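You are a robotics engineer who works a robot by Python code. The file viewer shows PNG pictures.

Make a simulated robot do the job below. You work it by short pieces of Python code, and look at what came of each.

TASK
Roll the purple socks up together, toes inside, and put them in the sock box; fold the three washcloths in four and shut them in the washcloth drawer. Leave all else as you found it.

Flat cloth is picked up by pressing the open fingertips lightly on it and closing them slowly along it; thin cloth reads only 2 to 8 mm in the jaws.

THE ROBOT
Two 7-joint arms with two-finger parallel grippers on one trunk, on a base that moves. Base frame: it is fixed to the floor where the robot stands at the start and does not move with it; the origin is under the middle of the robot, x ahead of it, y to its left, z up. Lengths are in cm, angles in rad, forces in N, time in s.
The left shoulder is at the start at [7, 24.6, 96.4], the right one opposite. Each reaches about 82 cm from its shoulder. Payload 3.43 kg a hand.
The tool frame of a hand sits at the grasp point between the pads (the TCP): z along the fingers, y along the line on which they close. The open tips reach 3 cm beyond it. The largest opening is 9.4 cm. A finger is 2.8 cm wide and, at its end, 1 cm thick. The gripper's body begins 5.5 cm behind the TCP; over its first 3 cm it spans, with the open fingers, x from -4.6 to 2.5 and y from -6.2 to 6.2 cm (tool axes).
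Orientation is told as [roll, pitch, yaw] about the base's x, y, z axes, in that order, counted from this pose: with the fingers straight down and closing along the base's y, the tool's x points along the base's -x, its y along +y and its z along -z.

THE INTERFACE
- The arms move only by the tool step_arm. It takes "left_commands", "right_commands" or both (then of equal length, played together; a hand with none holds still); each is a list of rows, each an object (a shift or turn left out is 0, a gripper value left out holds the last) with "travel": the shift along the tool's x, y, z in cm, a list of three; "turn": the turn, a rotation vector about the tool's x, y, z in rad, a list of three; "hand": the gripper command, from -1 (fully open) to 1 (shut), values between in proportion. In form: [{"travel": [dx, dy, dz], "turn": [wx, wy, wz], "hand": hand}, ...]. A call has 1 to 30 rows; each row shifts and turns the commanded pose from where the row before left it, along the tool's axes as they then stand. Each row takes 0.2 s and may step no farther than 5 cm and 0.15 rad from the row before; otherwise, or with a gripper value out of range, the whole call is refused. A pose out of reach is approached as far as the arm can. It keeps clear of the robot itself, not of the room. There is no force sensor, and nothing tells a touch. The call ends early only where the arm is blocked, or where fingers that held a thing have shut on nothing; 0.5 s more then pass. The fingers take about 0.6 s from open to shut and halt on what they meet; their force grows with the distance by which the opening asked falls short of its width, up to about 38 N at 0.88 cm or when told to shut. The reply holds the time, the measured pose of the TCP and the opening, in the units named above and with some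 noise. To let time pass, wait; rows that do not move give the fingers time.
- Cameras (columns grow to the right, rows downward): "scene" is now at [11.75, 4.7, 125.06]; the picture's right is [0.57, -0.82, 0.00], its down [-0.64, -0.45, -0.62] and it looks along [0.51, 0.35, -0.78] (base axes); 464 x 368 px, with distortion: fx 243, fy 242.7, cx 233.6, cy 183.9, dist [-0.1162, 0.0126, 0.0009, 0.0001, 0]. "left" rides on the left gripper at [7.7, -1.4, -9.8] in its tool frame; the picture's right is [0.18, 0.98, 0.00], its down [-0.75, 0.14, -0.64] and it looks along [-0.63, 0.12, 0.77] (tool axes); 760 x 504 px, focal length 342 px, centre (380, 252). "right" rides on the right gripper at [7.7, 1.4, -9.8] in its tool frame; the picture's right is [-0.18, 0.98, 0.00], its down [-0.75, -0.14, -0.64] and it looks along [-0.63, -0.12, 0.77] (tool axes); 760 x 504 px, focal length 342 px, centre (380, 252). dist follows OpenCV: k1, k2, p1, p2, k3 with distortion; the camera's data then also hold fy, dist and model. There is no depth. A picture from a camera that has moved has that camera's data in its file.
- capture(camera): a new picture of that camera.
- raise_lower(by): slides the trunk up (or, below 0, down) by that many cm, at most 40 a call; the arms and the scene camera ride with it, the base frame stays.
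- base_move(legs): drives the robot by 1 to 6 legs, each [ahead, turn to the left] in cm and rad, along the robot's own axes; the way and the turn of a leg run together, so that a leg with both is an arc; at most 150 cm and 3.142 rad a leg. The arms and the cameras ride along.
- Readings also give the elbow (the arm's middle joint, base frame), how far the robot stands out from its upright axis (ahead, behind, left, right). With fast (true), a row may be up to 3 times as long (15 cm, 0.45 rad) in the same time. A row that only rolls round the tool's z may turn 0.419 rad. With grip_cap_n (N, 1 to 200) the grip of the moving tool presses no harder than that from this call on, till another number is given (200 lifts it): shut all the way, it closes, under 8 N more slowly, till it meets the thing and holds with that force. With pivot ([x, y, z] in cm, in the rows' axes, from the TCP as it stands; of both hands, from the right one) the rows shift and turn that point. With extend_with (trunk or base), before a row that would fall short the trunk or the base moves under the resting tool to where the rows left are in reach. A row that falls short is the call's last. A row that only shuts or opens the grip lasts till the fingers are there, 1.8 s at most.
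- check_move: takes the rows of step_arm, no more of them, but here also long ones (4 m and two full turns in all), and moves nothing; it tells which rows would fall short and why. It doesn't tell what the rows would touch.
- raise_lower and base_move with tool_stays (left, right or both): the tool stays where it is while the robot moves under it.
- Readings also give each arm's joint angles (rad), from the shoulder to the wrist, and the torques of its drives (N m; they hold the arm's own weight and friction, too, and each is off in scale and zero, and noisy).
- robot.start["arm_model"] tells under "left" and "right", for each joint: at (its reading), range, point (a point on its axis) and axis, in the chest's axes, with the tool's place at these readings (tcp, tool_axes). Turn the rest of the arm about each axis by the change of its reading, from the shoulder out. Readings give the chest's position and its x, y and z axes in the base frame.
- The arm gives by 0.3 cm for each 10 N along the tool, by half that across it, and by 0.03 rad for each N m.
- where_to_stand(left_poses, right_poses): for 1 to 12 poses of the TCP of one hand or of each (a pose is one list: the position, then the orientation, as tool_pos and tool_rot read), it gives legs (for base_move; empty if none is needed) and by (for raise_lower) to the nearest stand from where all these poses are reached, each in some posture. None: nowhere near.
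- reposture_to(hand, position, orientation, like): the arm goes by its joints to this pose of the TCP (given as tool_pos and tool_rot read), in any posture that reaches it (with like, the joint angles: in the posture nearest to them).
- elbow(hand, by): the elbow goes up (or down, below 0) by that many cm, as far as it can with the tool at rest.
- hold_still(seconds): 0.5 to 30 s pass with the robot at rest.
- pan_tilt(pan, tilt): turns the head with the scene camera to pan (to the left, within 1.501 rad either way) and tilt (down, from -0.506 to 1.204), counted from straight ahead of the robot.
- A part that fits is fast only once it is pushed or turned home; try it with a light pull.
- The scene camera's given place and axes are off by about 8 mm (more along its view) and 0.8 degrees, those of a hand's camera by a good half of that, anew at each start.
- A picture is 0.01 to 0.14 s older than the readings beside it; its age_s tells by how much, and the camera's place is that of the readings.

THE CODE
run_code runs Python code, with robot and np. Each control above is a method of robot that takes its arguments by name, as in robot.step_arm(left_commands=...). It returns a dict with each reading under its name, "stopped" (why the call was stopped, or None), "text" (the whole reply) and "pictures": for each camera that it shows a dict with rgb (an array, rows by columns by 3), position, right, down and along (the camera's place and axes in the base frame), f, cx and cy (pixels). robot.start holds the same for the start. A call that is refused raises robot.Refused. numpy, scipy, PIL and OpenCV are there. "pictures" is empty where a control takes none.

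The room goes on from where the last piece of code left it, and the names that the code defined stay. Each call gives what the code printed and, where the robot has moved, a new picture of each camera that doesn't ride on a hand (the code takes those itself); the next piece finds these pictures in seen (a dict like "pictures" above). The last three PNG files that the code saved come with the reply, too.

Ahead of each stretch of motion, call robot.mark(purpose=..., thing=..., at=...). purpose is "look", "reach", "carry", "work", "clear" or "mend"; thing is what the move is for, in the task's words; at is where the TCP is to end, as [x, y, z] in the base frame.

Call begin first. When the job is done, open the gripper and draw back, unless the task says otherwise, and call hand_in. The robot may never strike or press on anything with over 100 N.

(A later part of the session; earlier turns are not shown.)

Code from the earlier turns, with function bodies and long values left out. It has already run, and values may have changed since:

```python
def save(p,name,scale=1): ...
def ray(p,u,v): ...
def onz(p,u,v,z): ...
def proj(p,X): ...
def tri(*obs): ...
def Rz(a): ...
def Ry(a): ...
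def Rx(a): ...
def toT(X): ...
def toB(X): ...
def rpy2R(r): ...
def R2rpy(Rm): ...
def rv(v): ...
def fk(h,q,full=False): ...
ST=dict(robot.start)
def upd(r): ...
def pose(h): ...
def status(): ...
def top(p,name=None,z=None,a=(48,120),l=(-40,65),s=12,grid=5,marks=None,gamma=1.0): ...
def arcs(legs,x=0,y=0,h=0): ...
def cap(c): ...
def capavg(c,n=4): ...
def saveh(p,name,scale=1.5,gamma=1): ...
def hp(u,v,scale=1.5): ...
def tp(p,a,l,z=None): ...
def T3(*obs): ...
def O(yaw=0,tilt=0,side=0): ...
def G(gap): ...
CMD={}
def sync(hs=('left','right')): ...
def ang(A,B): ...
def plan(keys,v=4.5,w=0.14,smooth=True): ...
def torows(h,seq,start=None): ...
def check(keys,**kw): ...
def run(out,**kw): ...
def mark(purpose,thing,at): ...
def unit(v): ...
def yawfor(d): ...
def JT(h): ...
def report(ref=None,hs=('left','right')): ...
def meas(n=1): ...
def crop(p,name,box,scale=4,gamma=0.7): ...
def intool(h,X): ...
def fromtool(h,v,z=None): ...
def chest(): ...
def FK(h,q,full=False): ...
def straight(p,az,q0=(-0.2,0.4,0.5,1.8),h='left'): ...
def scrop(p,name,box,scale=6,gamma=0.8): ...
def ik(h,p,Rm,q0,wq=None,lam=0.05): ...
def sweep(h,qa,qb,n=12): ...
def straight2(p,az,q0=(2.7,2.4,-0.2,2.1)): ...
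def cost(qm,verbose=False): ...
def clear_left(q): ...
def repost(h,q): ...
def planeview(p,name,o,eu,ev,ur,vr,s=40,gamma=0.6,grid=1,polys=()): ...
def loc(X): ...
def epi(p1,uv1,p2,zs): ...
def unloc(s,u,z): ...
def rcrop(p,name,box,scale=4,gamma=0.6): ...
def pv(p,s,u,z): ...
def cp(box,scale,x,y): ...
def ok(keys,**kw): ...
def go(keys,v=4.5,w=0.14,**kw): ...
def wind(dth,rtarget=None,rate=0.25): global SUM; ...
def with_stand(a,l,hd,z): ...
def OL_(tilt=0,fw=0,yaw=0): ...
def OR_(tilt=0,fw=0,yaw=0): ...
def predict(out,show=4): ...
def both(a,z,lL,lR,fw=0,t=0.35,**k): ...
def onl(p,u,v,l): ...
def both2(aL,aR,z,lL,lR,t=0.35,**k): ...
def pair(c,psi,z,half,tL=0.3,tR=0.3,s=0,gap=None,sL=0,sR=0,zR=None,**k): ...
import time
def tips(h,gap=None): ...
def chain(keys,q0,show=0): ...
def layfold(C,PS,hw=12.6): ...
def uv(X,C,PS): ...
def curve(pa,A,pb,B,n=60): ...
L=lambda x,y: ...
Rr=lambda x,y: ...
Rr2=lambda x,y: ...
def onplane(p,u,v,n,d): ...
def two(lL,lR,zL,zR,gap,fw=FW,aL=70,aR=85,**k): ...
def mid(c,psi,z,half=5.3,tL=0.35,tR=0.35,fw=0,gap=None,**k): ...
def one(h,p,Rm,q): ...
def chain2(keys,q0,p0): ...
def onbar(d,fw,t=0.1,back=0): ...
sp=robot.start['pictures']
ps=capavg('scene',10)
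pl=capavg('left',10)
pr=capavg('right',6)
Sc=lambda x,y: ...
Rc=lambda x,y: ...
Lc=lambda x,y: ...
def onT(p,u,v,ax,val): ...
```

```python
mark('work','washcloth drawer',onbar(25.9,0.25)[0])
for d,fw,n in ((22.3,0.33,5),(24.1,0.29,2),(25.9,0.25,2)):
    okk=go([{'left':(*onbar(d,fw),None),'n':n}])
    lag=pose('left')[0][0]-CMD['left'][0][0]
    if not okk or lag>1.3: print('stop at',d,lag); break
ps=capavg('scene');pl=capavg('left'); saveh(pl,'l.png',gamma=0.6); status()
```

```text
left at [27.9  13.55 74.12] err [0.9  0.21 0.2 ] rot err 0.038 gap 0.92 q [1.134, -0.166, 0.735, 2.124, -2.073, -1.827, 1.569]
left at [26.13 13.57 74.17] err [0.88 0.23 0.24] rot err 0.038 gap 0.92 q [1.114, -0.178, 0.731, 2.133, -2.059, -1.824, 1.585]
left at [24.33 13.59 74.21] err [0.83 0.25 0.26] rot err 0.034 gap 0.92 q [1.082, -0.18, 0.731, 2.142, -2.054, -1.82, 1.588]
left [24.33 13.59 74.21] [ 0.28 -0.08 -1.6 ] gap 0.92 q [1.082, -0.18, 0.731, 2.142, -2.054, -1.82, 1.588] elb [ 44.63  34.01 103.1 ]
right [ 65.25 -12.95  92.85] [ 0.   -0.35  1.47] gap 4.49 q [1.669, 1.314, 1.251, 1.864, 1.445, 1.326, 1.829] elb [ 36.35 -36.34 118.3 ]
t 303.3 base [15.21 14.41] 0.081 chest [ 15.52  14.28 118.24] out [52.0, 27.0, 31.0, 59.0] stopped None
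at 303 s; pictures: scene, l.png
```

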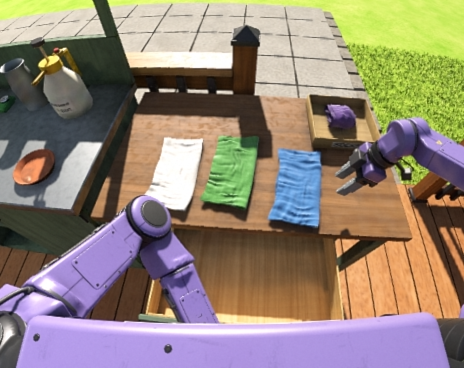

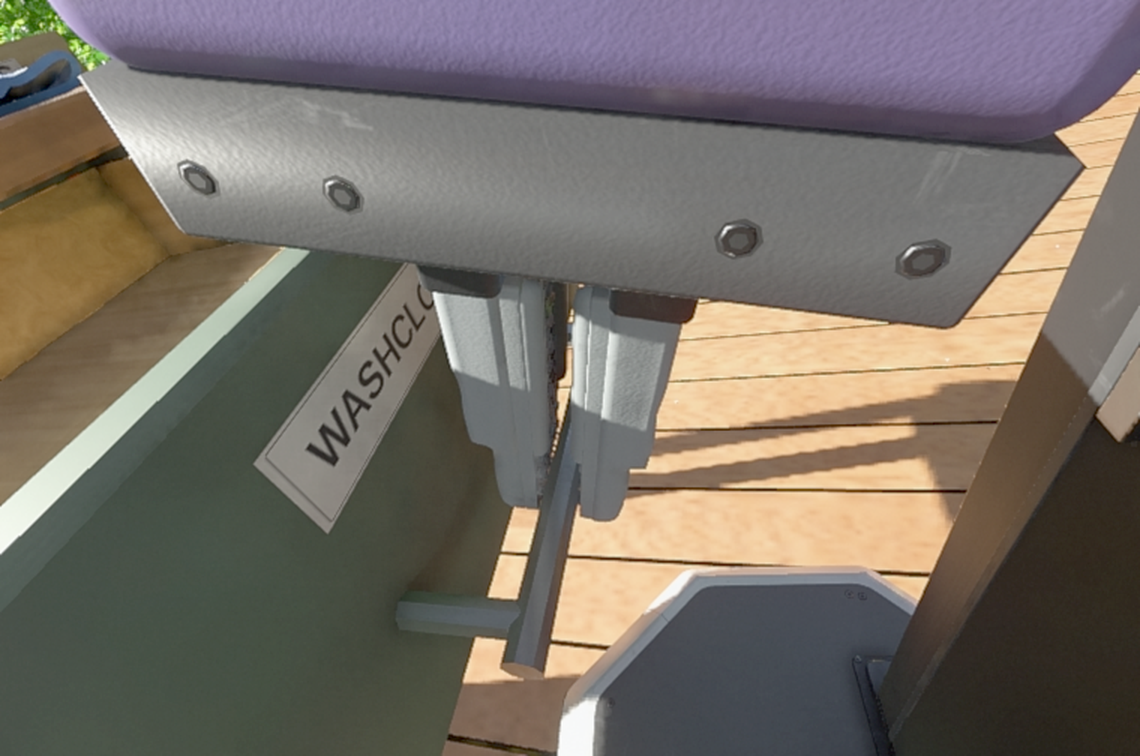

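```python
rel=[{'left':([24.2,13.45,74.05],OL_(0.1,0.27),2.4),'n':3}]
for t1 in (0.5,0.7,0.9):
    keys=rel+[{'left':([23.8,13.8,77.5],OL_(0.3,0.27),None),'n':2},{'left':([25,15,82],OL_(t1,0.1),None)},{'left':([37,15,84.5],OL_(t1,0),None)},{'left':([50,11,92],OL_(0.45,0,-0.05),4.5)},{'left':([65,8,93],OL_(0.4,0,-0.1),4.5)}]
    out=plan(keys); print(t1,ok(out))
predict(out,2)
```

```text
CHECK: left hand would fall short: row 7, 8, 9, 10, 11, 12, 13, 14, 15, 16, 17, 18 (row 7: the arm would meet the robot's body; short by 2.3 cm and 0.122 rad; another posture of the arm reaches the last pose; with extend_with the robot looks for a place from which the rows are in reach)
0.5 False
CHECK: left hand would fall short: row 9, 10 (row 9: joint 4, 5 at its end (1 is at the shoulder); short by 0.4 cm and 0.017 rad; another posture of the arm reaches the last pose; with extend_with the robot looks for a place from which the rows are in reach)
0.7 False
CHECK: left hand would fall short: row 8, 9, 10 (row 8: joint 5 at its end (1 is at the shoulder); short by 0.4 cm and 0.052 rad; another posture of the arm reaches the last pose; with extend_with the robot looks for a place from which the rows are in reach)
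0.9 False
left 0 [23.74 13.38 73.98] [ 1.07 -0.18  0.73  2.14 -2.07 -1.79  1.58] 0.0 elb [ 44.68  34.14 102.73]
left 2 [24.2  13.45 74.05] [ 1.08 -0.17  0.73  2.14 -2.07 -1.8   1.59] 0.0 elb [ 44.82  34.22 102.92]
left 4 [23.8 13.8 77.5] [ 1.16 -0.1   0.7   2.32 -2.31 -1.74  1.63] 0.0 elb [ 46.23  36.43 104.74]
left 6 [24.28 14.28 79.3 ] [ 1.29 -0.    0.6   2.43 -2.72 -1.47  1.68] 0.0 elb [ 47.81  39.63 107.9 ]
left 8 [24.76 14.76 81.1 ] [ 1.59 -0.39  0.51  2.5  -2.85 -1.52  2.29] 2.81 elb [ 47.72  29.03 116.1 ]
left 9 [25. 15. 82.] [ 1.55 -0.39  0.52  2.5  -2.85 -1.61  2.33] 5.57 elb [ 47.62  29.   115.12]
left 10 [29.   15.   82.83] [ 1.72 -0.39  0.59  2.5  -2.85 -1.46  2.38] 7.1 elb [ 47.69  28.84 119.71]
left 11 [33.   15.   83.67] [ 1.89 -0.39  0.65  2.5  -2.85 -1.32  2.43] 8.8 elb [ 47.03  28.65 124.01]
left 12 [37.  15.  84.5] [ 1.4   0.75  0.84  2.38 -2.85 -0.34  0.8 ] 0.03 elb [ 41.15  59.11 112.3 ]
left 14 [43.5  13.   88.25] [ 1.93  0.35  0.75  2.3  -2.39 -0.26  0.9 ] 0.0 elb [ 46.85  49.3  125.91]
left 16 [50. 11. 92.] [ 1.99  0.27  0.95  2.07 -1.21 -0.58  0.03] 0.01 elb [ 46.95  46.69 128.16]
left 18 [57.5  9.5 92.5] [ 1.85  0.24  1.06  1.77 -0.96 -0.81 -0.23] 0.0 elb [ 48.25  45.79 124.63]
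left 20 [65.  8. 93.] [ 1.73  0.12  1.15  1.4  -0.79 -1.03 -0.41] 0.0 elb [ 49.33  42.46 121.65]
at 303 s; pictures: scene
```

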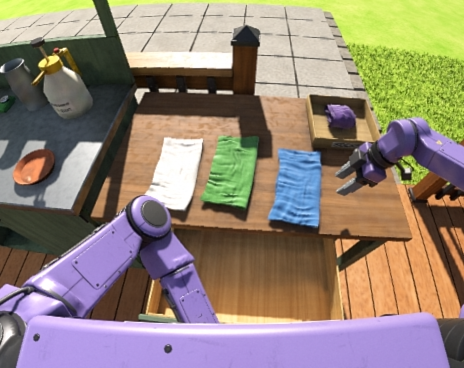

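```python
import io,contextlib
for l_ in (9,5):
  for t1,fw in ((0.6,0.0),(0.7,0.0),(0.7,-0.15),(0.8,-0.1)):
    keys=rel+[{'left':([23.8,13.4,77.5],OL_(0.3,0.22),None),'n':2},{'left':([24.5,l_,82.1],OL_(t1,fw),None)},{'left':([36,l_,83],OL_(t1,fw),None)},{'left':([49,9,92],OL_(0.4,0,-0.05),4.5)},{'left':([65,8,93],OL_(0.4,0,-0.1),4.5)}]
    print(l_,t1,fw,ok(keys))
```

```text
CHECK: left hand would fall short: row 8, 9, 10, 11, 12, 13, 14, 15, 16, 17, 18, 19 (row 8: the arm would meet the robot's body; short by 1.9 cm and 0.105 rad; another posture of the arm reaches the last pose; with extend_with the robot looks for a place from which the rows are in reach)
9 0.6 0.0 False
9 0.7 0.0 True
CHECK: left hand would fall short: row 18, 19, 20 (row 18: the arm would meet the robot's body; short by 2.8 cm and 0.0 rad; another posture of the arm reaches the last pose; with extend_with the robot looks for a place from which the rows are in reach)
9 0.7 -0.15 False
9 0.8 -0.1 True
CHECK: left hand would fall short: row 8, 9, 10, 11, 12, 13, 14, 15, 16, 17, 18, 19 (row 8: the arm would meet the robot's body; short by 3.1 cm and 0.122 rad; another posture of the arm reaches the last pose; with extend_with the robot looks for a place from which the rows are in reach)
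5 0.6 0.0 False
5 0.7 0.0 True
5 0.7 -0.15 True
5 0.8 -0.1 True
at 303 s; pictures: scene
```

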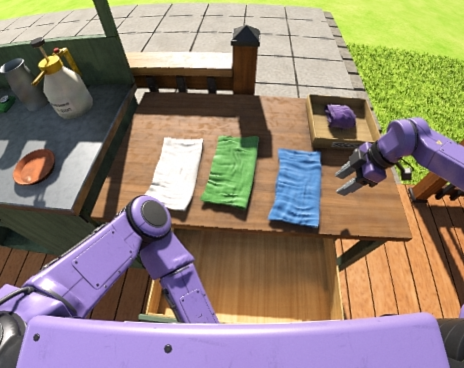

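```python
keys=[{'left':([24.2,13.45,74.05],OL_(0.1,0.27),2.0),'n':3},{'left':([23.7,13.2,77.5],OL_(0.3,0.22),None),'n':2},{'left':([24.0,7,82.2],OL_(0.72,0),None)},{'left':([35,6,83.5],OL_(0.7,0),None)},{'left':([47,6,91],OL_(0.35,0,-0.05),4.5)},{'left':([66,8,92],OL_(0.4,0,-0.12),4.5)}]
out=plan(keys); print(ok(out)); predict(out,2)
mark('clear','washcloth drawer',[35,6,83.5]); go(keys[:4])
mark('reach','blue washcloth',[66,8,92]); go(keys[4:])
ps=capavg('scene',8);pl=capavg('left');pr=capavg('right'); saveh(pl,'l.png',gamma=0.9); top(ps,'s.png',a=(45,115),l=(-40,65),s=11,gamma=1.1)
```

```text
True
left 0 [23.74 13.38 73.98] [ 1.07 -0.18  0.73  2.14 -2.07 -1.79  1.58] 0.0 elb [ 44.68  34.14 102.73]
left 2 [24.2  13.45 74.05] [ 1.08 -0.17  0.73  2.14 -2.07 -1.8   1.59] 0.0 elb [ 44.82  34.22 102.92]
left 4 [23.7 13.2 77.5] [ 1.17 -0.09  0.73  2.31 -2.3  -1.66  1.58] 0.0 elb [ 46.38  36.82 104.94]
left 6 [23.85 10.1  79.85] [ 1.24 -0.02  0.76  2.36 -2.53 -1.38  1.53] 0.0 elb [ 47.31  38.77 106.68]
left 8 [24.   7.  82.2] [ 1.26  0.05  0.79  2.36 -2.78 -1.1   1.51] 0.0 elb [ 47.56  40.86 107.35]
left 10 [31.33  6.33 83.07] [ 1.47  0.1   0.85  2.3  -2.7  -0.82  1.41] 0.0 elb [ 49.15  42.32 113.37]
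left 12 [38.    6.   85.38] [ 1.79  0.02  0.87  2.22 -2.46 -0.53  1.3 ] 0.0 elb [ 49.35  39.88 122.7 ]
left 14 [44.    6.   89.12] [ 2.06 -0.05  0.91  2.09 -1.55 -0.4   0.54] 0.02 elb [ 47.13  37.64 130.05]
left 16 [50.8  6.4 91.2] [ 1.93  0.08  1.02  1.89 -1.12 -0.73  0.1 ] 0.0 elb [ 48.31  41.33 126.89]
left 18 [58.4  7.2 91.6] [ 1.79  0.14  1.09  1.65 -0.96 -0.89 -0.2 ] 0.0 elb [ 49.03  43.04 123.25]
left 20 [66.  8. 92.] [ 1.67  0.11  1.18  1.33 -0.8  -1.08 -0.45] 0.0 elb [ 49.52  42.1  119.99]
left at [35.18  6.06 83.45] err [ 0.18  0.06 -0.05] rot err 0.003 gap 2.0 q [1.257, 0.337, 1.058, 2.244, -2.416, -0.819, 0.874]
left at [66.16  8.02 91.89] err [ 0.16  0.02 -0.11] rot err 0.007 gap 4.51 q [1.553, 0.14, 1.335, 1.304, -0.927, -1.203, -0.384]
at 309 s; pictures: scene, l.png, s.png
```

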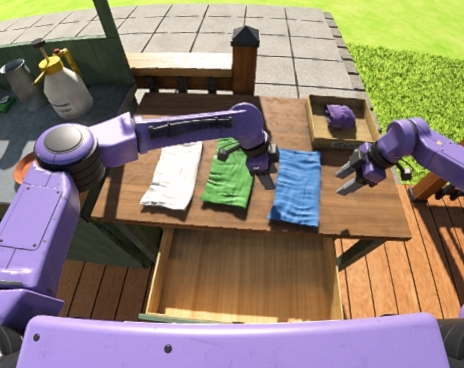

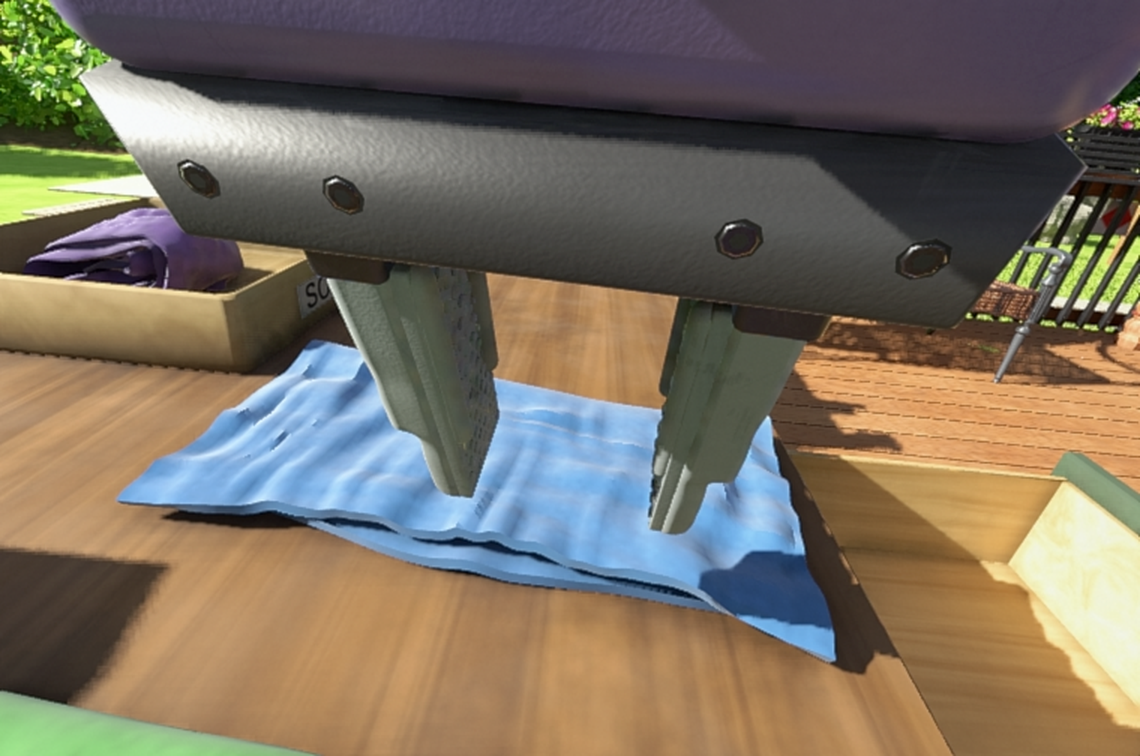

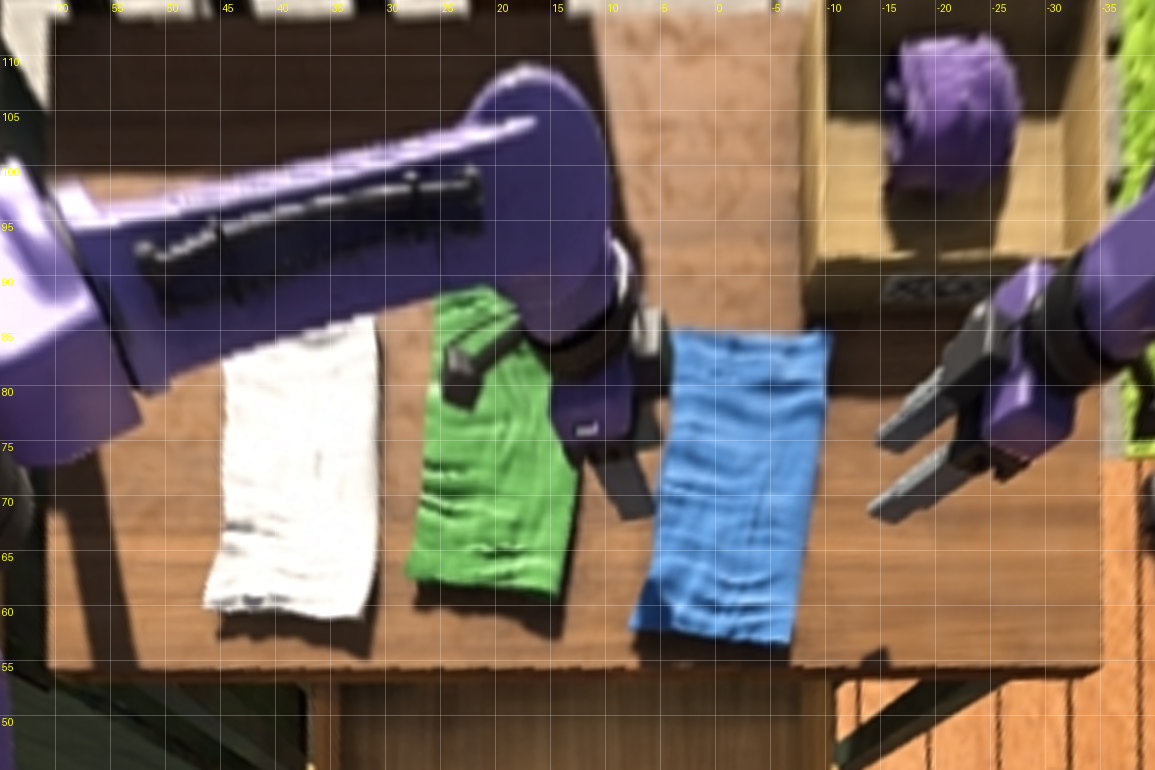

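```python
saveh(pr,'r.png',gamma=0.9)
print('open far',T3((pl,*hp(118,498)),(pr,*hp(765,339))),'open near',T3((pl,*hp(835,659)),(pr,*hp(374,391))))
top(pl,'l.png',z=83.0,a=(52,88),l=(-13,11),s=28,grid=1,gamma=0.9)
top(pr,'t.png',z=83.0,a=(52,88),l=(-13,11),s=28,grid=1,gamma=0.9)
print('drawer inner corner R',[onT(pl,*hp(1008,563),1,l_) for l_ in (-12,-12.5,-13)],[onT(pl,*hp(1065,480),1,l_) for l_ in (-12,-12.5,-13)])
```

```text
open far (array([83.44,  4.15, 83.08]), [0.18, 0.18]) open near (array([56.81,  7.76, 82.65]), [0.03, 0.03])
drawer inner corner R [array([ 30.66, -12.  ,  68.85]), array([ 30.09, -12.5 ,  68.38]), array([ 29.51, -13.  ,  67.91])] [array([ 30.51, -12.  ,  77.18]), array([ 29.93, -12.5 ,  76.85]), array([ 29.36, -13.  ,  76.51])]
at 309 s; pictures: r.png, l.png, t.png
```

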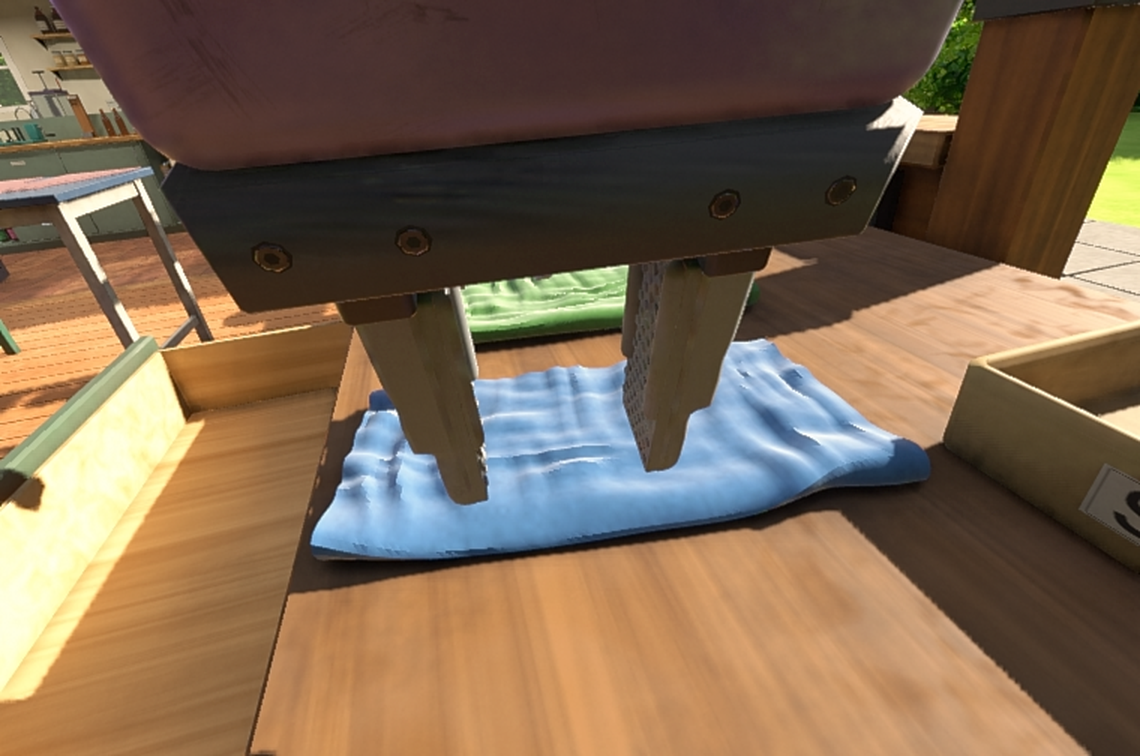

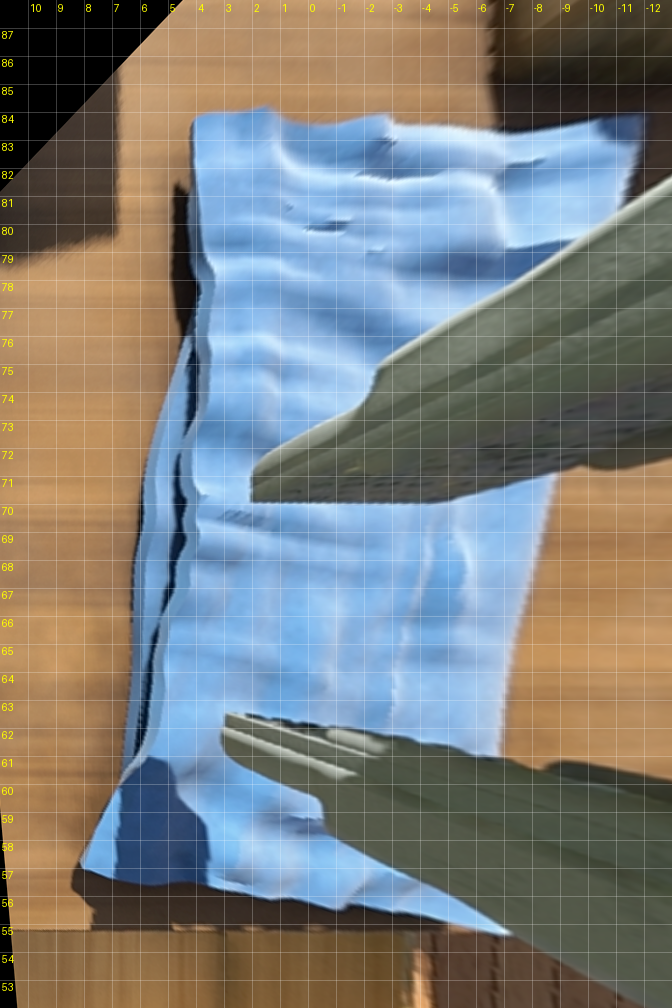

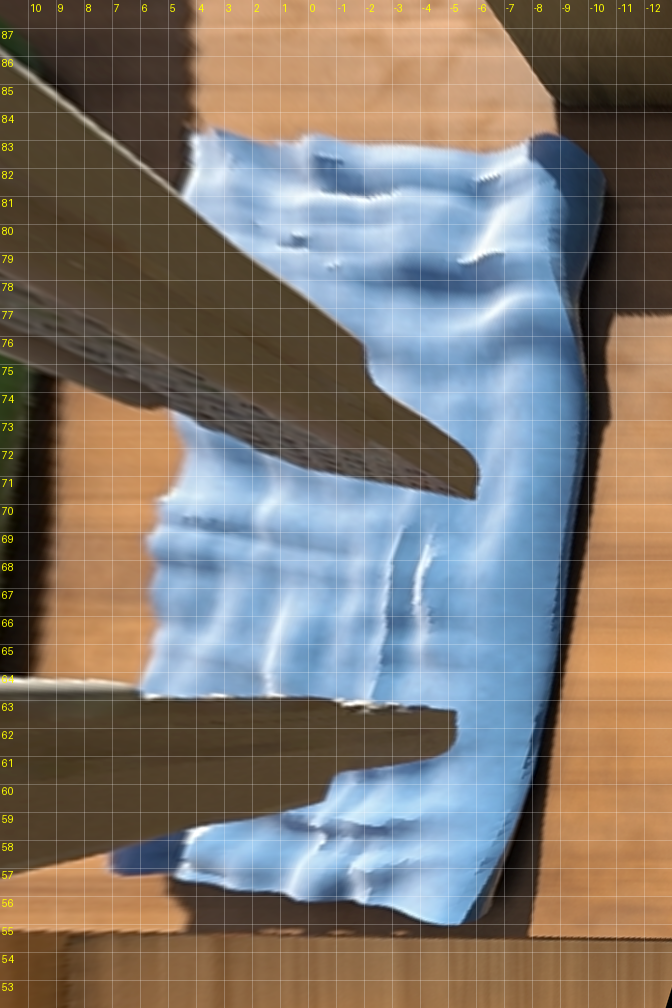

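```python
def into(l_,tL,tR,half=5.4,a0=50,dz=0):
    return [mid((a0+da,l_),0,z+dz,half,tL,tR,fw,v=v) for da,z,fw,v in ((0.5,91,0.05,3.5),(0.5,84.2,0.1,3),(-3,81.9,0.1,2.2),(-6.5,79,0.1,2.2),(-9.5,75.7,0.1,2.2),(-11.3,73,0.1,2.2))]
cB=(69.55,-2.1); pB=-0.08
for tL,tR in ((0.45,0.2),(0.4,0.25)):
    keys=[mid(cB,pB,88.5,5.4,tL,tR,gap=5.5),mid(cB,pB,85.6,5.4,tL,tR),mid(cB,pB,99,5.4,tL,tR,gap=0.8),mid((53,-2.3),0,99,5.4,tL,tR)]+into(-2.3,tL,tR)
    out=plan(keys); print(tL,tR,len(out['left']),ok(out))
```

```text
0.45 0.2 26 True
0.4 0.25 26 True
at 309 s; pictures: scene
```

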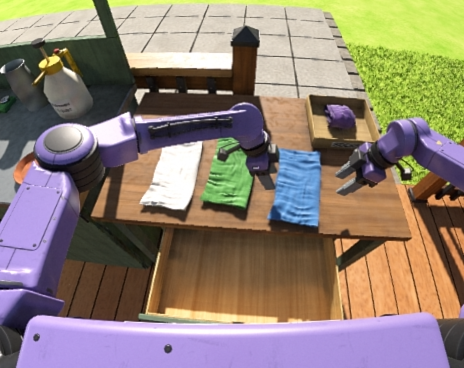

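```python
tL,tR=0.4,0.25; HW=(5.4,5.15)
mark('reach','blue washcloth',mid(cB,pB,85.6,HW,tL,tR)['left'][0])
go([mid(cB,pB,88.5,(6,5.8),tL,tR,gap=5.6,n=3),mid(cB,pB,86.4,HW,tL,tR,n=2),mid(cB,pB,85.62,HW,tL,tR,n=2)])
pl=capavg('left');pr=capavg('right'); saveh(pl,'l.png',gamma=0.8); saveh(pr,'r.png',gamma=0.8)
```

```text
left at [70.13  3.28 85.87] err [ 0.15 -0.01  0.25] rot err 0.004 gap 5.61 q [1.391, -0.166, 1.316, 0.785, -0.894, -1.192, -0.565]
right at [69.24 -7.24 85.83] err [ 0.1  -0.01  0.21] rot err 0.003 gap 5.57 q [1.531, 0.981, 1.227, 1.639, 1.388, 1.199, 1.984]
at 311 s; pictures: scene, l.png, r.png
```

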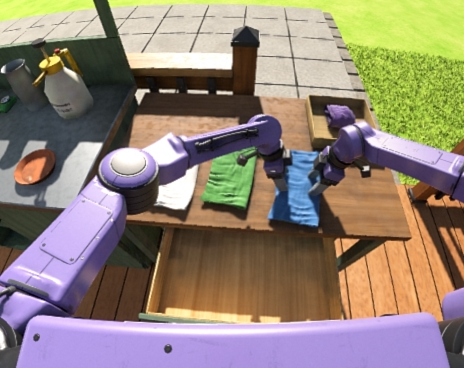

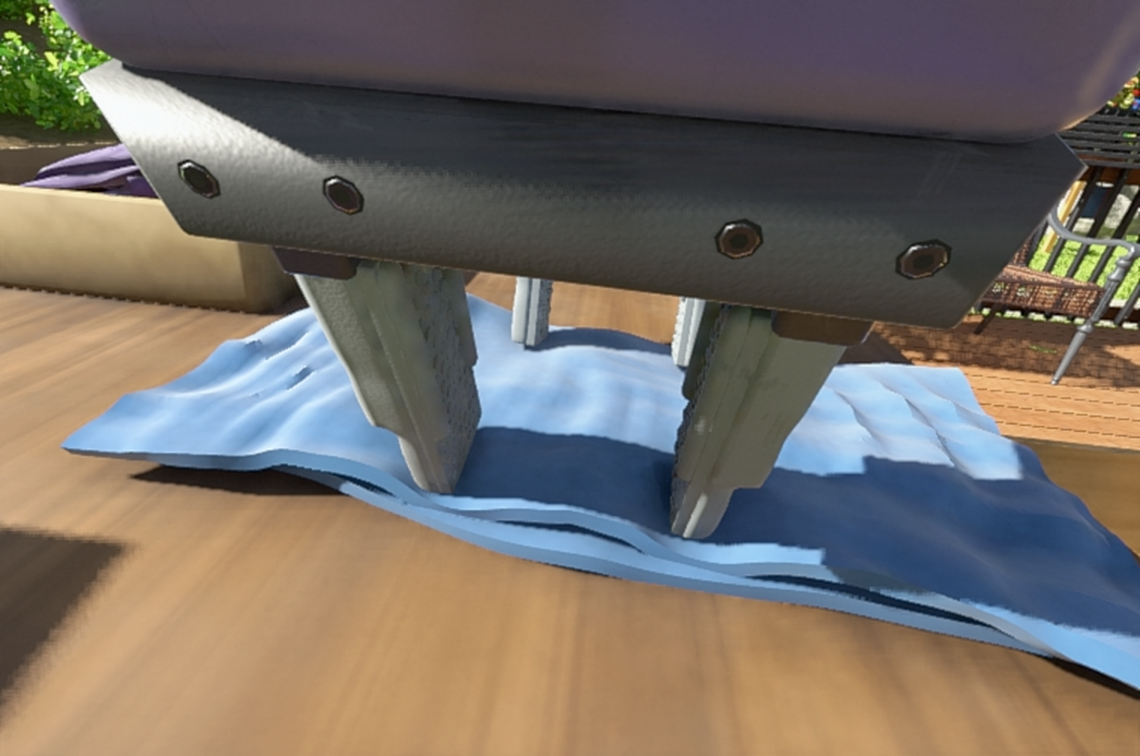

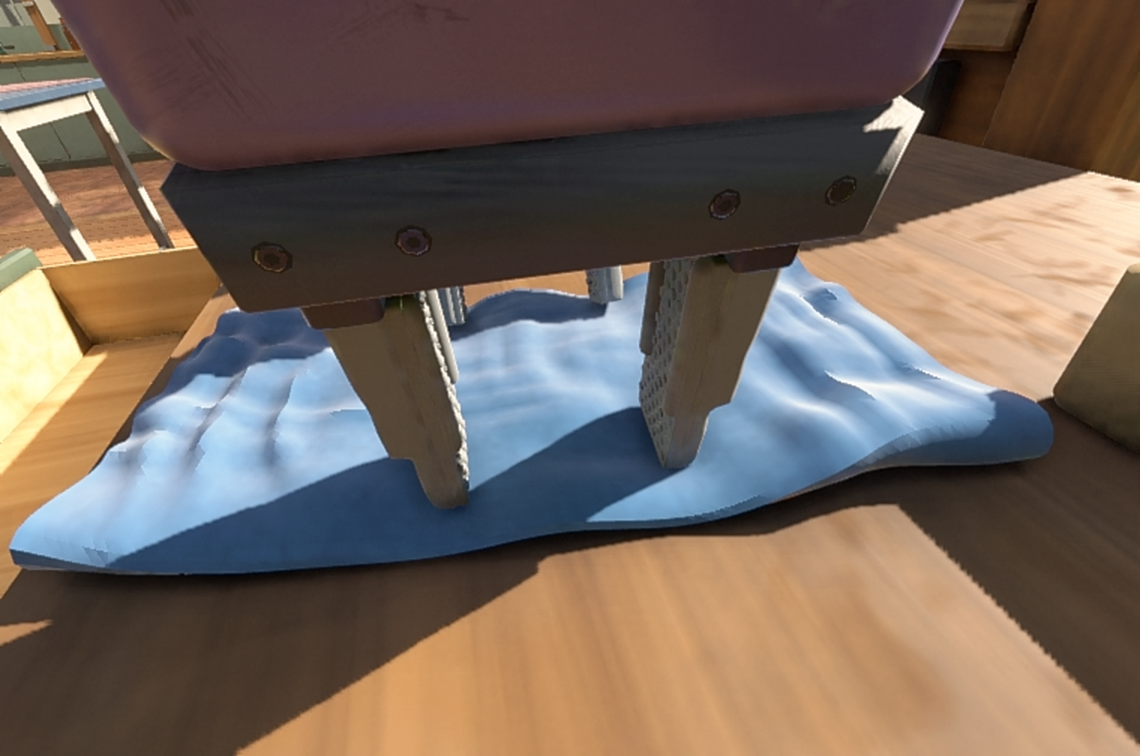

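```python
go([{'left':(None,None,0.0),'right':(None,None,0.0),'n':10},{'left':(None,None,0.0),'right':(None,None,0.0),'n':1}])
pl=capavg('left');pr=capavg('right'); saveh(pl,'l.png',gamma=0.8); saveh(pr,'r.png',gamma=0.8)
```

```text
left at [70.07  3.25 85.9 ] err [ 0.09 -0.03  0.28] rot err 0.004 gap 1.13 q [1.396, -0.159, 1.311, 0.801, -0.894, -1.178, -0.557]
right at [69.25 -7.17 85.86] err [0.11 0.06 0.24] rot err 0.007 gap 0.85 q [1.531, 0.981, 1.227, 1.641, 1.389, 1.197, 1.99]
at 315 s; pictures: scene, l.png, r.png
```

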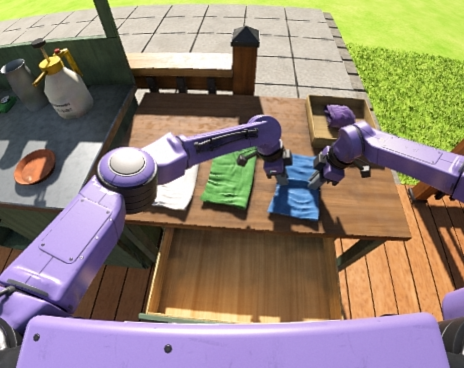

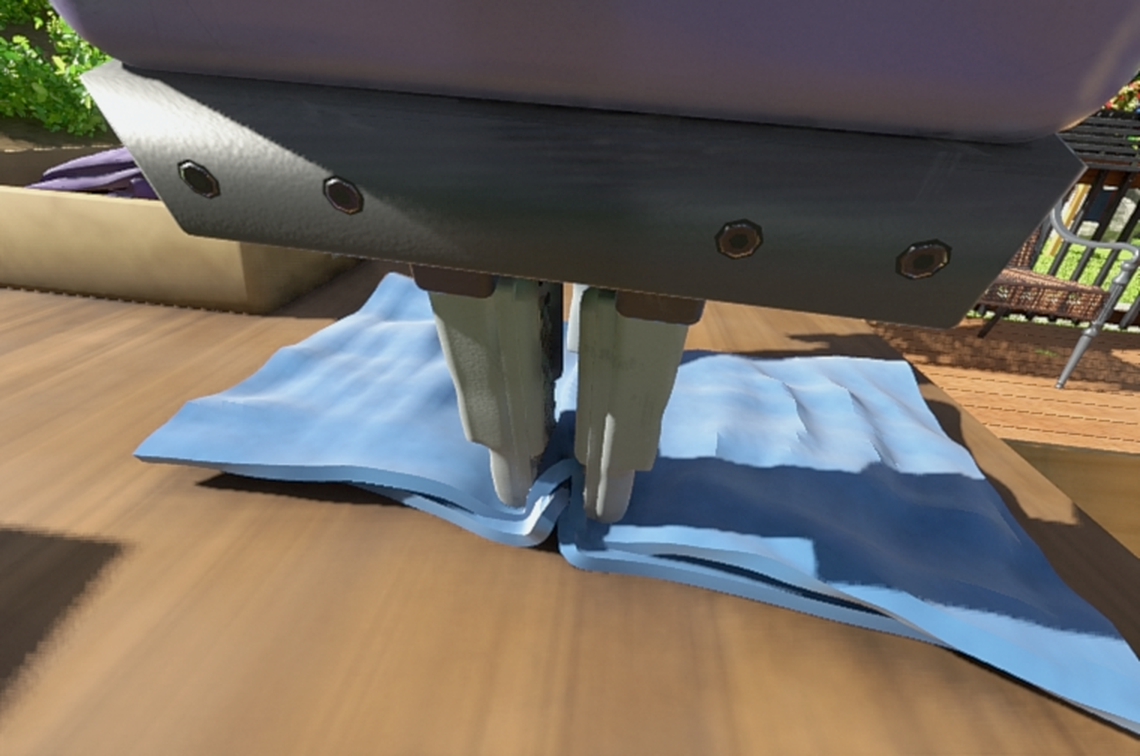

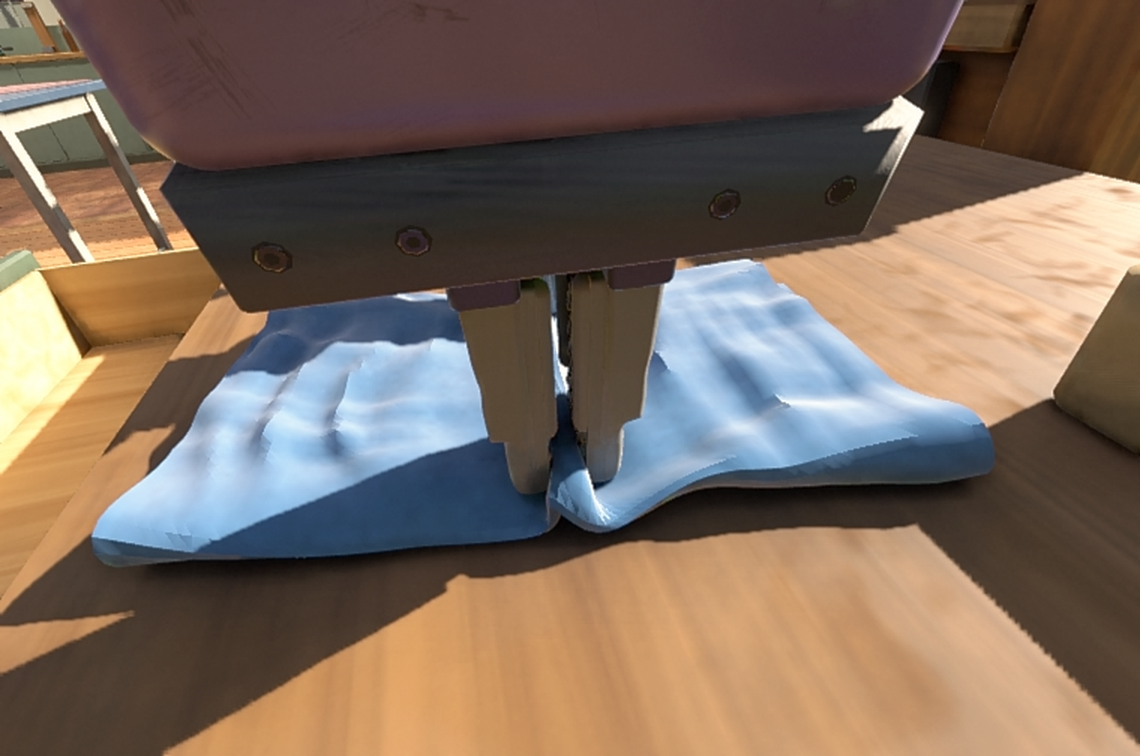

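```python
mark('work','blue washcloth',mid(cB,pB,99.5,HW,tL,tR)['left'][0])
okk=go([mid(cB,pB,89,HW,tL,tR,n=3),mid((68.5,-2.1),pB,99.5,HW,tL,tR,v=2.6)])
time.sleep(1.0)
ps=cap('scene');pl=cap('left');pr=cap('right'); saveh(pl,'l.png',gamma=0.8); saveh(pr,'r.png',gamma=0.8); scrop(ps,'s.png',(240,110,390,250),scale=7)
```

```text
left at [69.14  3.28 99.38] err [ 0.21 -0.   -0.12] rot err 0.002 gap 0.92 q [1.637, -0.044, 1.421, 1.052, -0.792, -1.367, -0.321]
right at [68.29 -7.2  99.38] err [ 0.2   0.03 -0.12] rot err 0.007 gap 0.78 q [1.812, 1.08, 1.265, 1.789, 1.396, 1.515, 1.943]
at 319 s; pictures: scene, l.png, r.png, s.png
```

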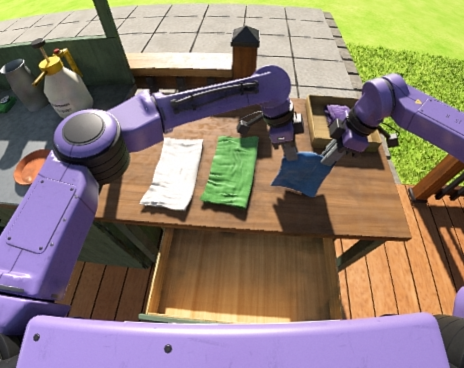

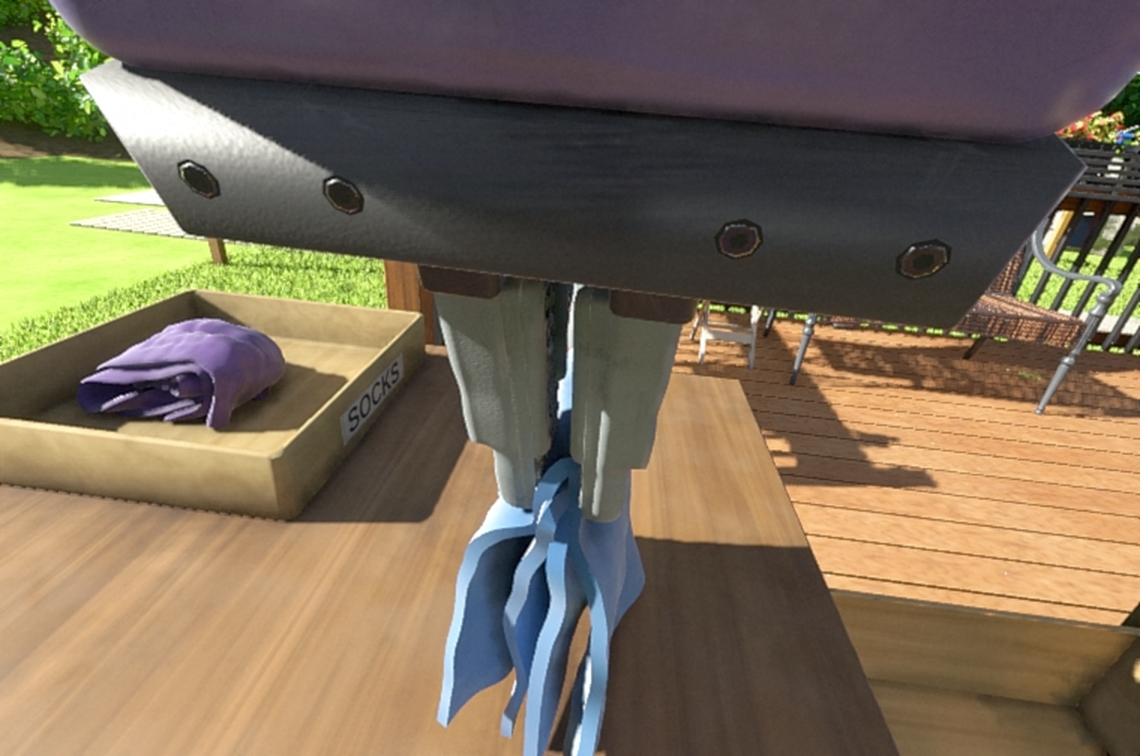

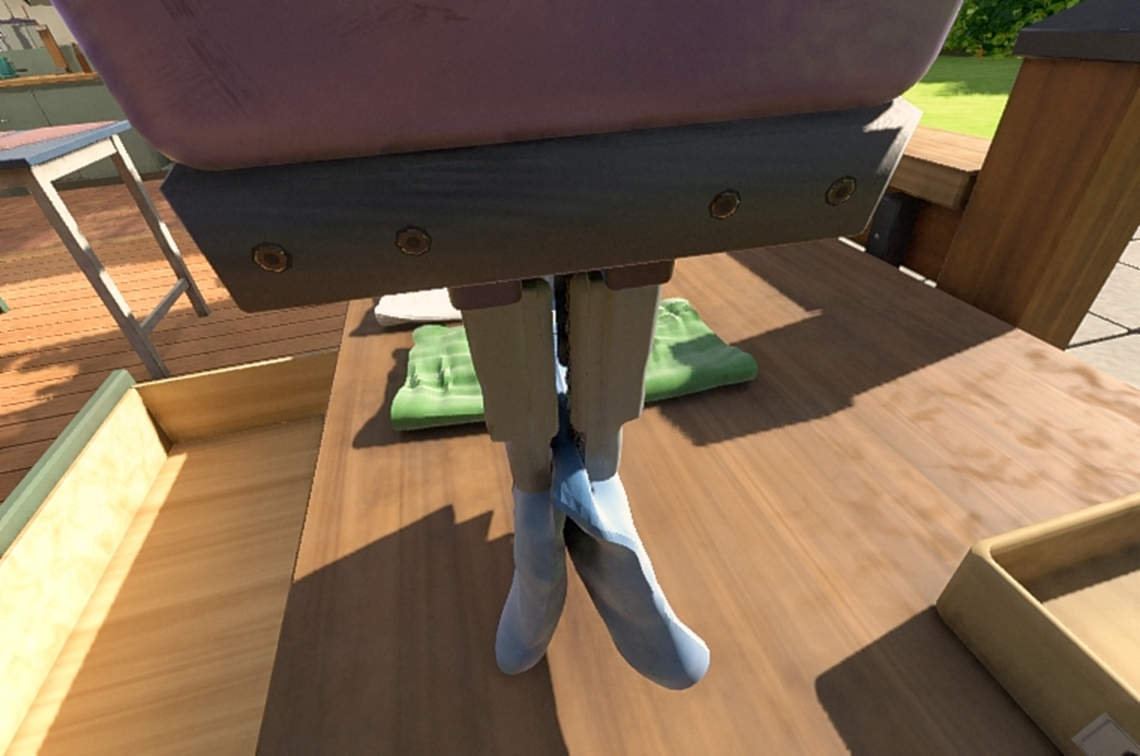

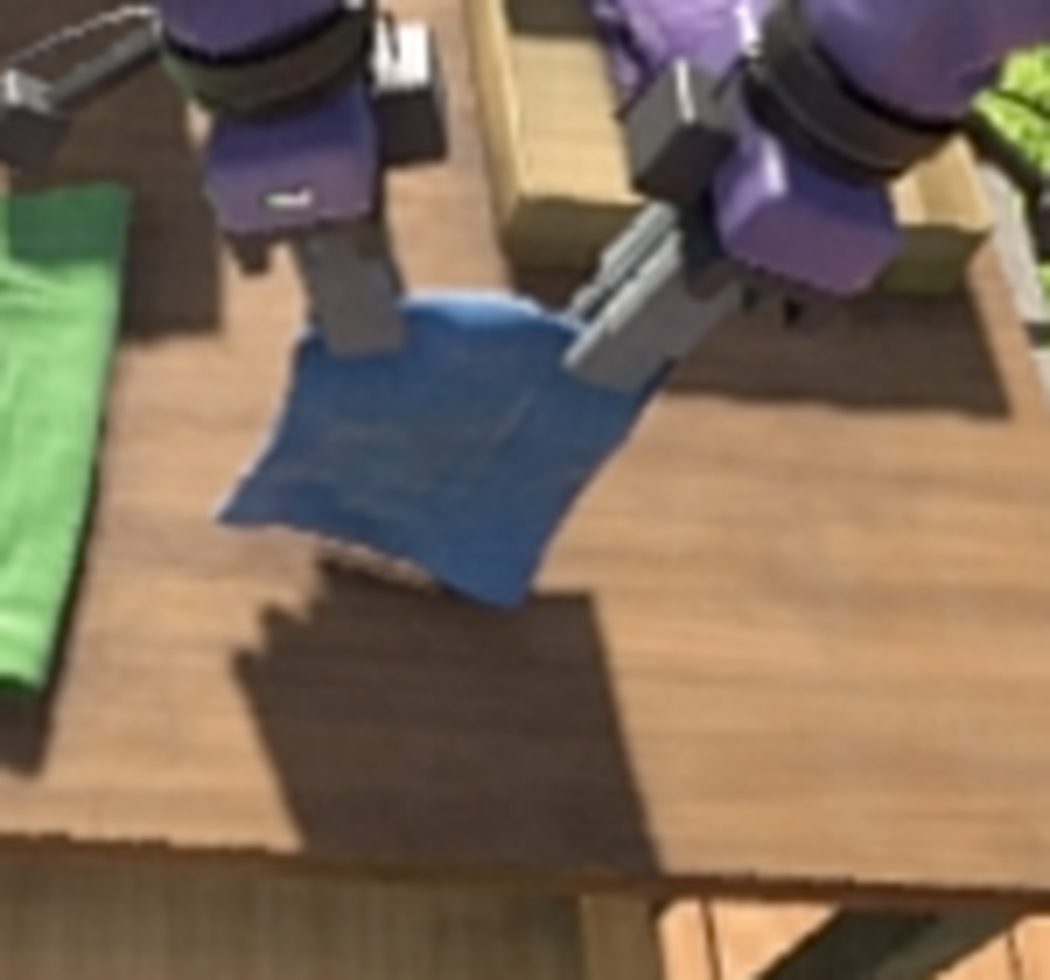

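```python
print('near tube end',onT(pr,*hp(520,665),1,-9.3),'far tube end',onT(pr,*hp(682,680),1,-9.3))
print('open side ends',[onT(pl,*hp(*x),1,6) for x in ((445,722),(507,735),(535,756),(585,756))])
print('near half corners',T3((pr,*hp(515,668)),(ps,240+517/7-.5,110+605/7-.5)))
def into2(l_,tL,tR,half,fw0,fw1,a0,a1,z1=73):
    ks=[mid((a0+4,l_),0,97,half,tL,tR,fw0*0.6),mid((a0+0.5,l_),0,88,half,tL,tR,fw0,v=3),mid((a0,l_),0,82,half,tL,tR,fw0,v=3)]
    for s,z in ((0.35,79.8),(0.7,76.5),(1,z1)): ks.append(mid((a0+s*(a1-a0),l_),0,z,half,tL,tR,fw0+s*(fw1-fw0),v=2.2))
    return ks
for fw0,fw1,a0,a1 in ((0.5,0.4,47,38.5),(0.4,0.3,47.5,38.5),(0.3,0.3,48,38.5)):
    print(fw0,fw1,ok(into2(-2.3,tL,tR,HW,fw0,fw1,a0,a1)))
```

```text
near tube end [65.7  -9.3  91.25] far tube end [71.28 -9.3  86.65]
open side ends [array([71.84,  6.  , 89.82]), array([70.05,  6.  , 89.62]), array([69.21,  6.  , 88.74]), array([67.78,  6.  , 89.12])]
near half corners (array([65.33, -5.85, 83.95]), [0.02, 0.02])
CHECK: right hand would fall short: row 5, 6, 7, 8, 9, 11, 13, 14, 15, 16, 17, 18, 19 (row 5: joint 4 at its end (1 is at the shoulder); short by 2.8 cm and 0.052 rad; another posture of the arm reaches the last pose; with extend_with the robot looks for a place from which the rows are in reach)
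0.5 0.4 False
CHECK: right hand would fall short: row 4, 5, 6, 7, 8, 12, 13, 14, 15, 16, 18 (row 4: joint 4 at its end (1 is at the shoulder); short by 1.6 cm and 0.017 rad; another posture of the arm reaches the last pose; with extend_with the robot looks for a place from which the rows are in reach)
0.4 0.3 False
CHECK: right hand would fall short: row 4, 5, 6, 7, 8, 12, 13, 14, 15, 16, 17, 18, 19 (row 4: joint 4 at its end (1 is at the shoulder); short by 0.3 cm and 0.0 rad; another posture of the arm reaches the last pose; with extend_with the robot looks for a place from which the rows are in reach)
0.3 0.3 False
at 321 s; pictures: scene
```

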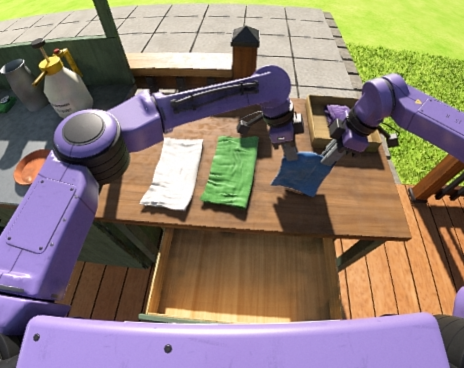

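```python
print('legs of the other table',toT(onz(pr,*hp(162,375),0)),toT(onz(pr,*hp(205,315),0)))
q0={h:ST[h+'_joint angles'] for h in('left','right')}
for back in (8,11,14):
  with with_stand(15.2-back*np.cos(.081),14.2-back*np.sin(.081),0.081,118.3):
    p0={h:FK(h,q0[h]) for h in q0}
    for l_,tl_,tr_ in ((-2.3,0.4,0.25),(12.8,0.33,0.33),(28,0.25,0.4)):
        print(back,l_,chain2(into2(l_,tl_,tr_,HW,0.55,0.45,46.5,38.5),q0,p0))
```

```text
legs of the other table [-48.8  179.48   0.  ] [-47.29 228.91   0.  ]
8 -2.3  l e0.0 margin 0.36(j5) q[ 1.2 -0.   0.9  1.7 -2.5 -1.1  1. ] elb[ 39.  38. 107.] r e0.0 margin 0.01(j7) q[ 0.4  1.3  1.6  2.3 -0.2  0.8  3. ] elb[ 22. -38. 110.]
8 12.8  l e0.0 margin 0.17(j5) q[ 1.2  0.5  1.   2.1 -2.7 -1.1  0.7] elb[ 34.  53. 106.] r e0.0 margin 0.01(j7) q[ 0.6  0.9  1.4  2.2 -0.3  1.2  3. ] elb[ 30. -30. 101.]
8 28  l e0.0 margin 0.04(j5) q[ 1.1  1.1  1.   2.2 -2.8 -0.8  0.4] elb[ 24.  64. 110.] r e0.0 margin 0.01(j7) q[ 0.7  0.4  1.4  1.9 -0.3  1.3  3. ] elb[ 34. -17.  96.]
11 -2.3  l e0.0 margin 0.38(j5) q[ 1.2  0.   1.   1.7 -2.5 -1.   0.9] elb[ 36.  38. 107.] r e0.0 margin 0.01(j7) q[ 0.7  1.3  1.4  2.2 -0.1  0.8  3. ] elb[ 22. -37. 110.]
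11 12.8  l e0.0 margin 0.22(j5) q[ 1.1  0.6  1.   2.  -2.6 -1.   0.6] elb[ 31.  53. 106.] r e0.0 margin 0.01(j7) q[ 0.7  0.9  1.4  2.1 -0.2  1.1  3. ] elb[ 28. -29. 102.]
11 28  l e0.0 margin 0.14(j5) q[ 1.1  1.1  1.   2.1 -2.7 -0.8  0.3] elb[ 21.  63. 110.] r e0.0 margin 0.01(j7) q[ 0.7  0.4  1.4  1.8 -0.2  1.2  3. ] elb[ 32. -17.  97.]
14 -2.3  l e0.0 margin 0.40(j5) q[ 1.2  0.   1.   1.6 -2.5 -0.9  0.8] elb[ 33.  39. 107.] r e0.0 margin 0.01(j7) q[ 0.9  1.3  1.3  2.1 -0.   0.8  3. ] elb[ 21. -37. 110.]
14 12.8  l e0.0 margin 0.28(j5) q[ 1.2  0.6  1.1  1.9 -2.6 -0.9  0.5] elb[ 28.  53. 107.] r e0.0 margin 0.01(j7) q[ 0.8  0.8  1.4  2.  -0.1  1.1  3. ] elb[ 27. -29. 103.]
14 28  l e0.0 margin 0.24(j5) q[ 1.1  1.   1.1  2.1 -2.6 -0.8  0.2] elb[ 19.  63. 110.] r e0.0 margin 0.01(j7) q[ 0.8  0.4  1.4  1.7 -0.1  1.2  3. ] elb[ 31. -17.  98.]
at 321 s; pictures: none, as the robot has not moved
```

```python
mark('carry','blue washcloth',[47,3.1,89])
r=upd(robot.base_move(legs=[[-10.5,0]])); print(r['stopped']); sync(); status()
ks=[mid((52,-2.3),0,99,HW,tL,tR,0.25,v=3),mid((45.5,-2.3),0,96,HW,tL,tR,0.5,v=3),mid((44.5,-2.3),0,88,HW,tL,tR,0.55,v=3)]
rest=into2(-2.3,tL,tR,HW,0.55,0.45,45,37.5)[2:]
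print(ok(ks+rest))
go(ks); time.sleep(0.8)
ps=cap('scene');pl=cap('left');pr=cap('right'); saveh(pl,'l.png',gamma=0.8); saveh(pr,'r.png',gamma=0.8); scrop(ps,'s.png',(220,150,380,300),scale=7)
```

```text
None
left [58.54  2.48 99.48] [ 0.   -0.4  -1.65] gap 0.92 q [1.637, -0.044, 1.421, 1.052, -0.794, -1.367, -0.321] elb [ 38.93  36.48 119.8 ]
right [57.7  -7.98 99.5 ] [ 0.   -0.25  1.48] gap 0.78 q [1.81, 1.08, 1.265, 1.789, 1.396, 1.515, 1.943] elb [ 31.52 -33.53 121.4 ]
t 322.6 base [ 5.  13.5] 0.075 chest [  4.7   13.34 118.37] out [59.0, 27.0, 31.0, 56.0] stopped None
CHECK: right hand would fall short: row 6 (row 6: joint 4 at its end (1 is at the shoulder); short by 1.1 cm and 0.035 rad; another posture of the arm reaches the last pose; with extend_with the robot looks for a place from which the rows are in reach)
False
CHECK: right hand would fall short: row 6 (row 6: joint 4 at its end (1 is at the shoulder); short by 1.1 cm and 0.035 rad; another posture of the arm reaches the last pose; with extend_with the robot looks for a place from which the rows are in reach)
Traceback (most recent call last):
  File "code171", line 6, in <module>
    go(ks); time.sleep(0.8)
    ~~^^^^
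  File "code45", line 14, in go
    if not ok(out): raise RuntimeError('not in reach; nothing moved')
                    ^^^^^^^^^^^^^^^^^^^^^^^^^^^^^^^^^^^^^^^^^^^^^^^^^
RuntimeError: not in reach; nothing moved
at 323 s; pictures: scene
```

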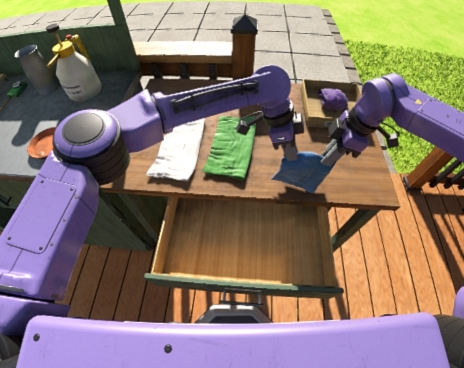

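```python
ks=[mid((52,-2.3),0,99,HW,tL,tR,0.1,v=3),mid((46,-2.3),0,96,HW,tL,tR,0.25,v=3),mid((45,-2.3),0,91,HW,tL,tR,0.4,v=3),mid((45,-2.3),0,85,HW,tL,tR,0.55,v=3)]
print(ok(ks+rest))
go(ks); time.sleep(0.8)
ps=cap('scene');pl=cap('left');pr=cap('right'); saveh(pl,'l.png',gamma=0.8); saveh(pr,'r.png',gamma=0.8); scrop(ps,'s.png',(220,150,380,300),scale=7)
```

```text
True
left at [45.08  3.09 84.9 ] err [ 0.08 -0.01 -0.1 ] rot err 0.009 gap 0.92 q [1.628, 0.005, 0.986, 1.848, -2.248, -0.979, 0.878]
right at [45.13 -7.4  84.94] err [ 0.13  0.05 -0.06] rot err 0.009 gap 0.76 q [1.508, 1.443, 0.937, 2.41, 0.211, 0.869, 2.801]
at 329 s; pictures: scene, l.png, r.png, s.png
```

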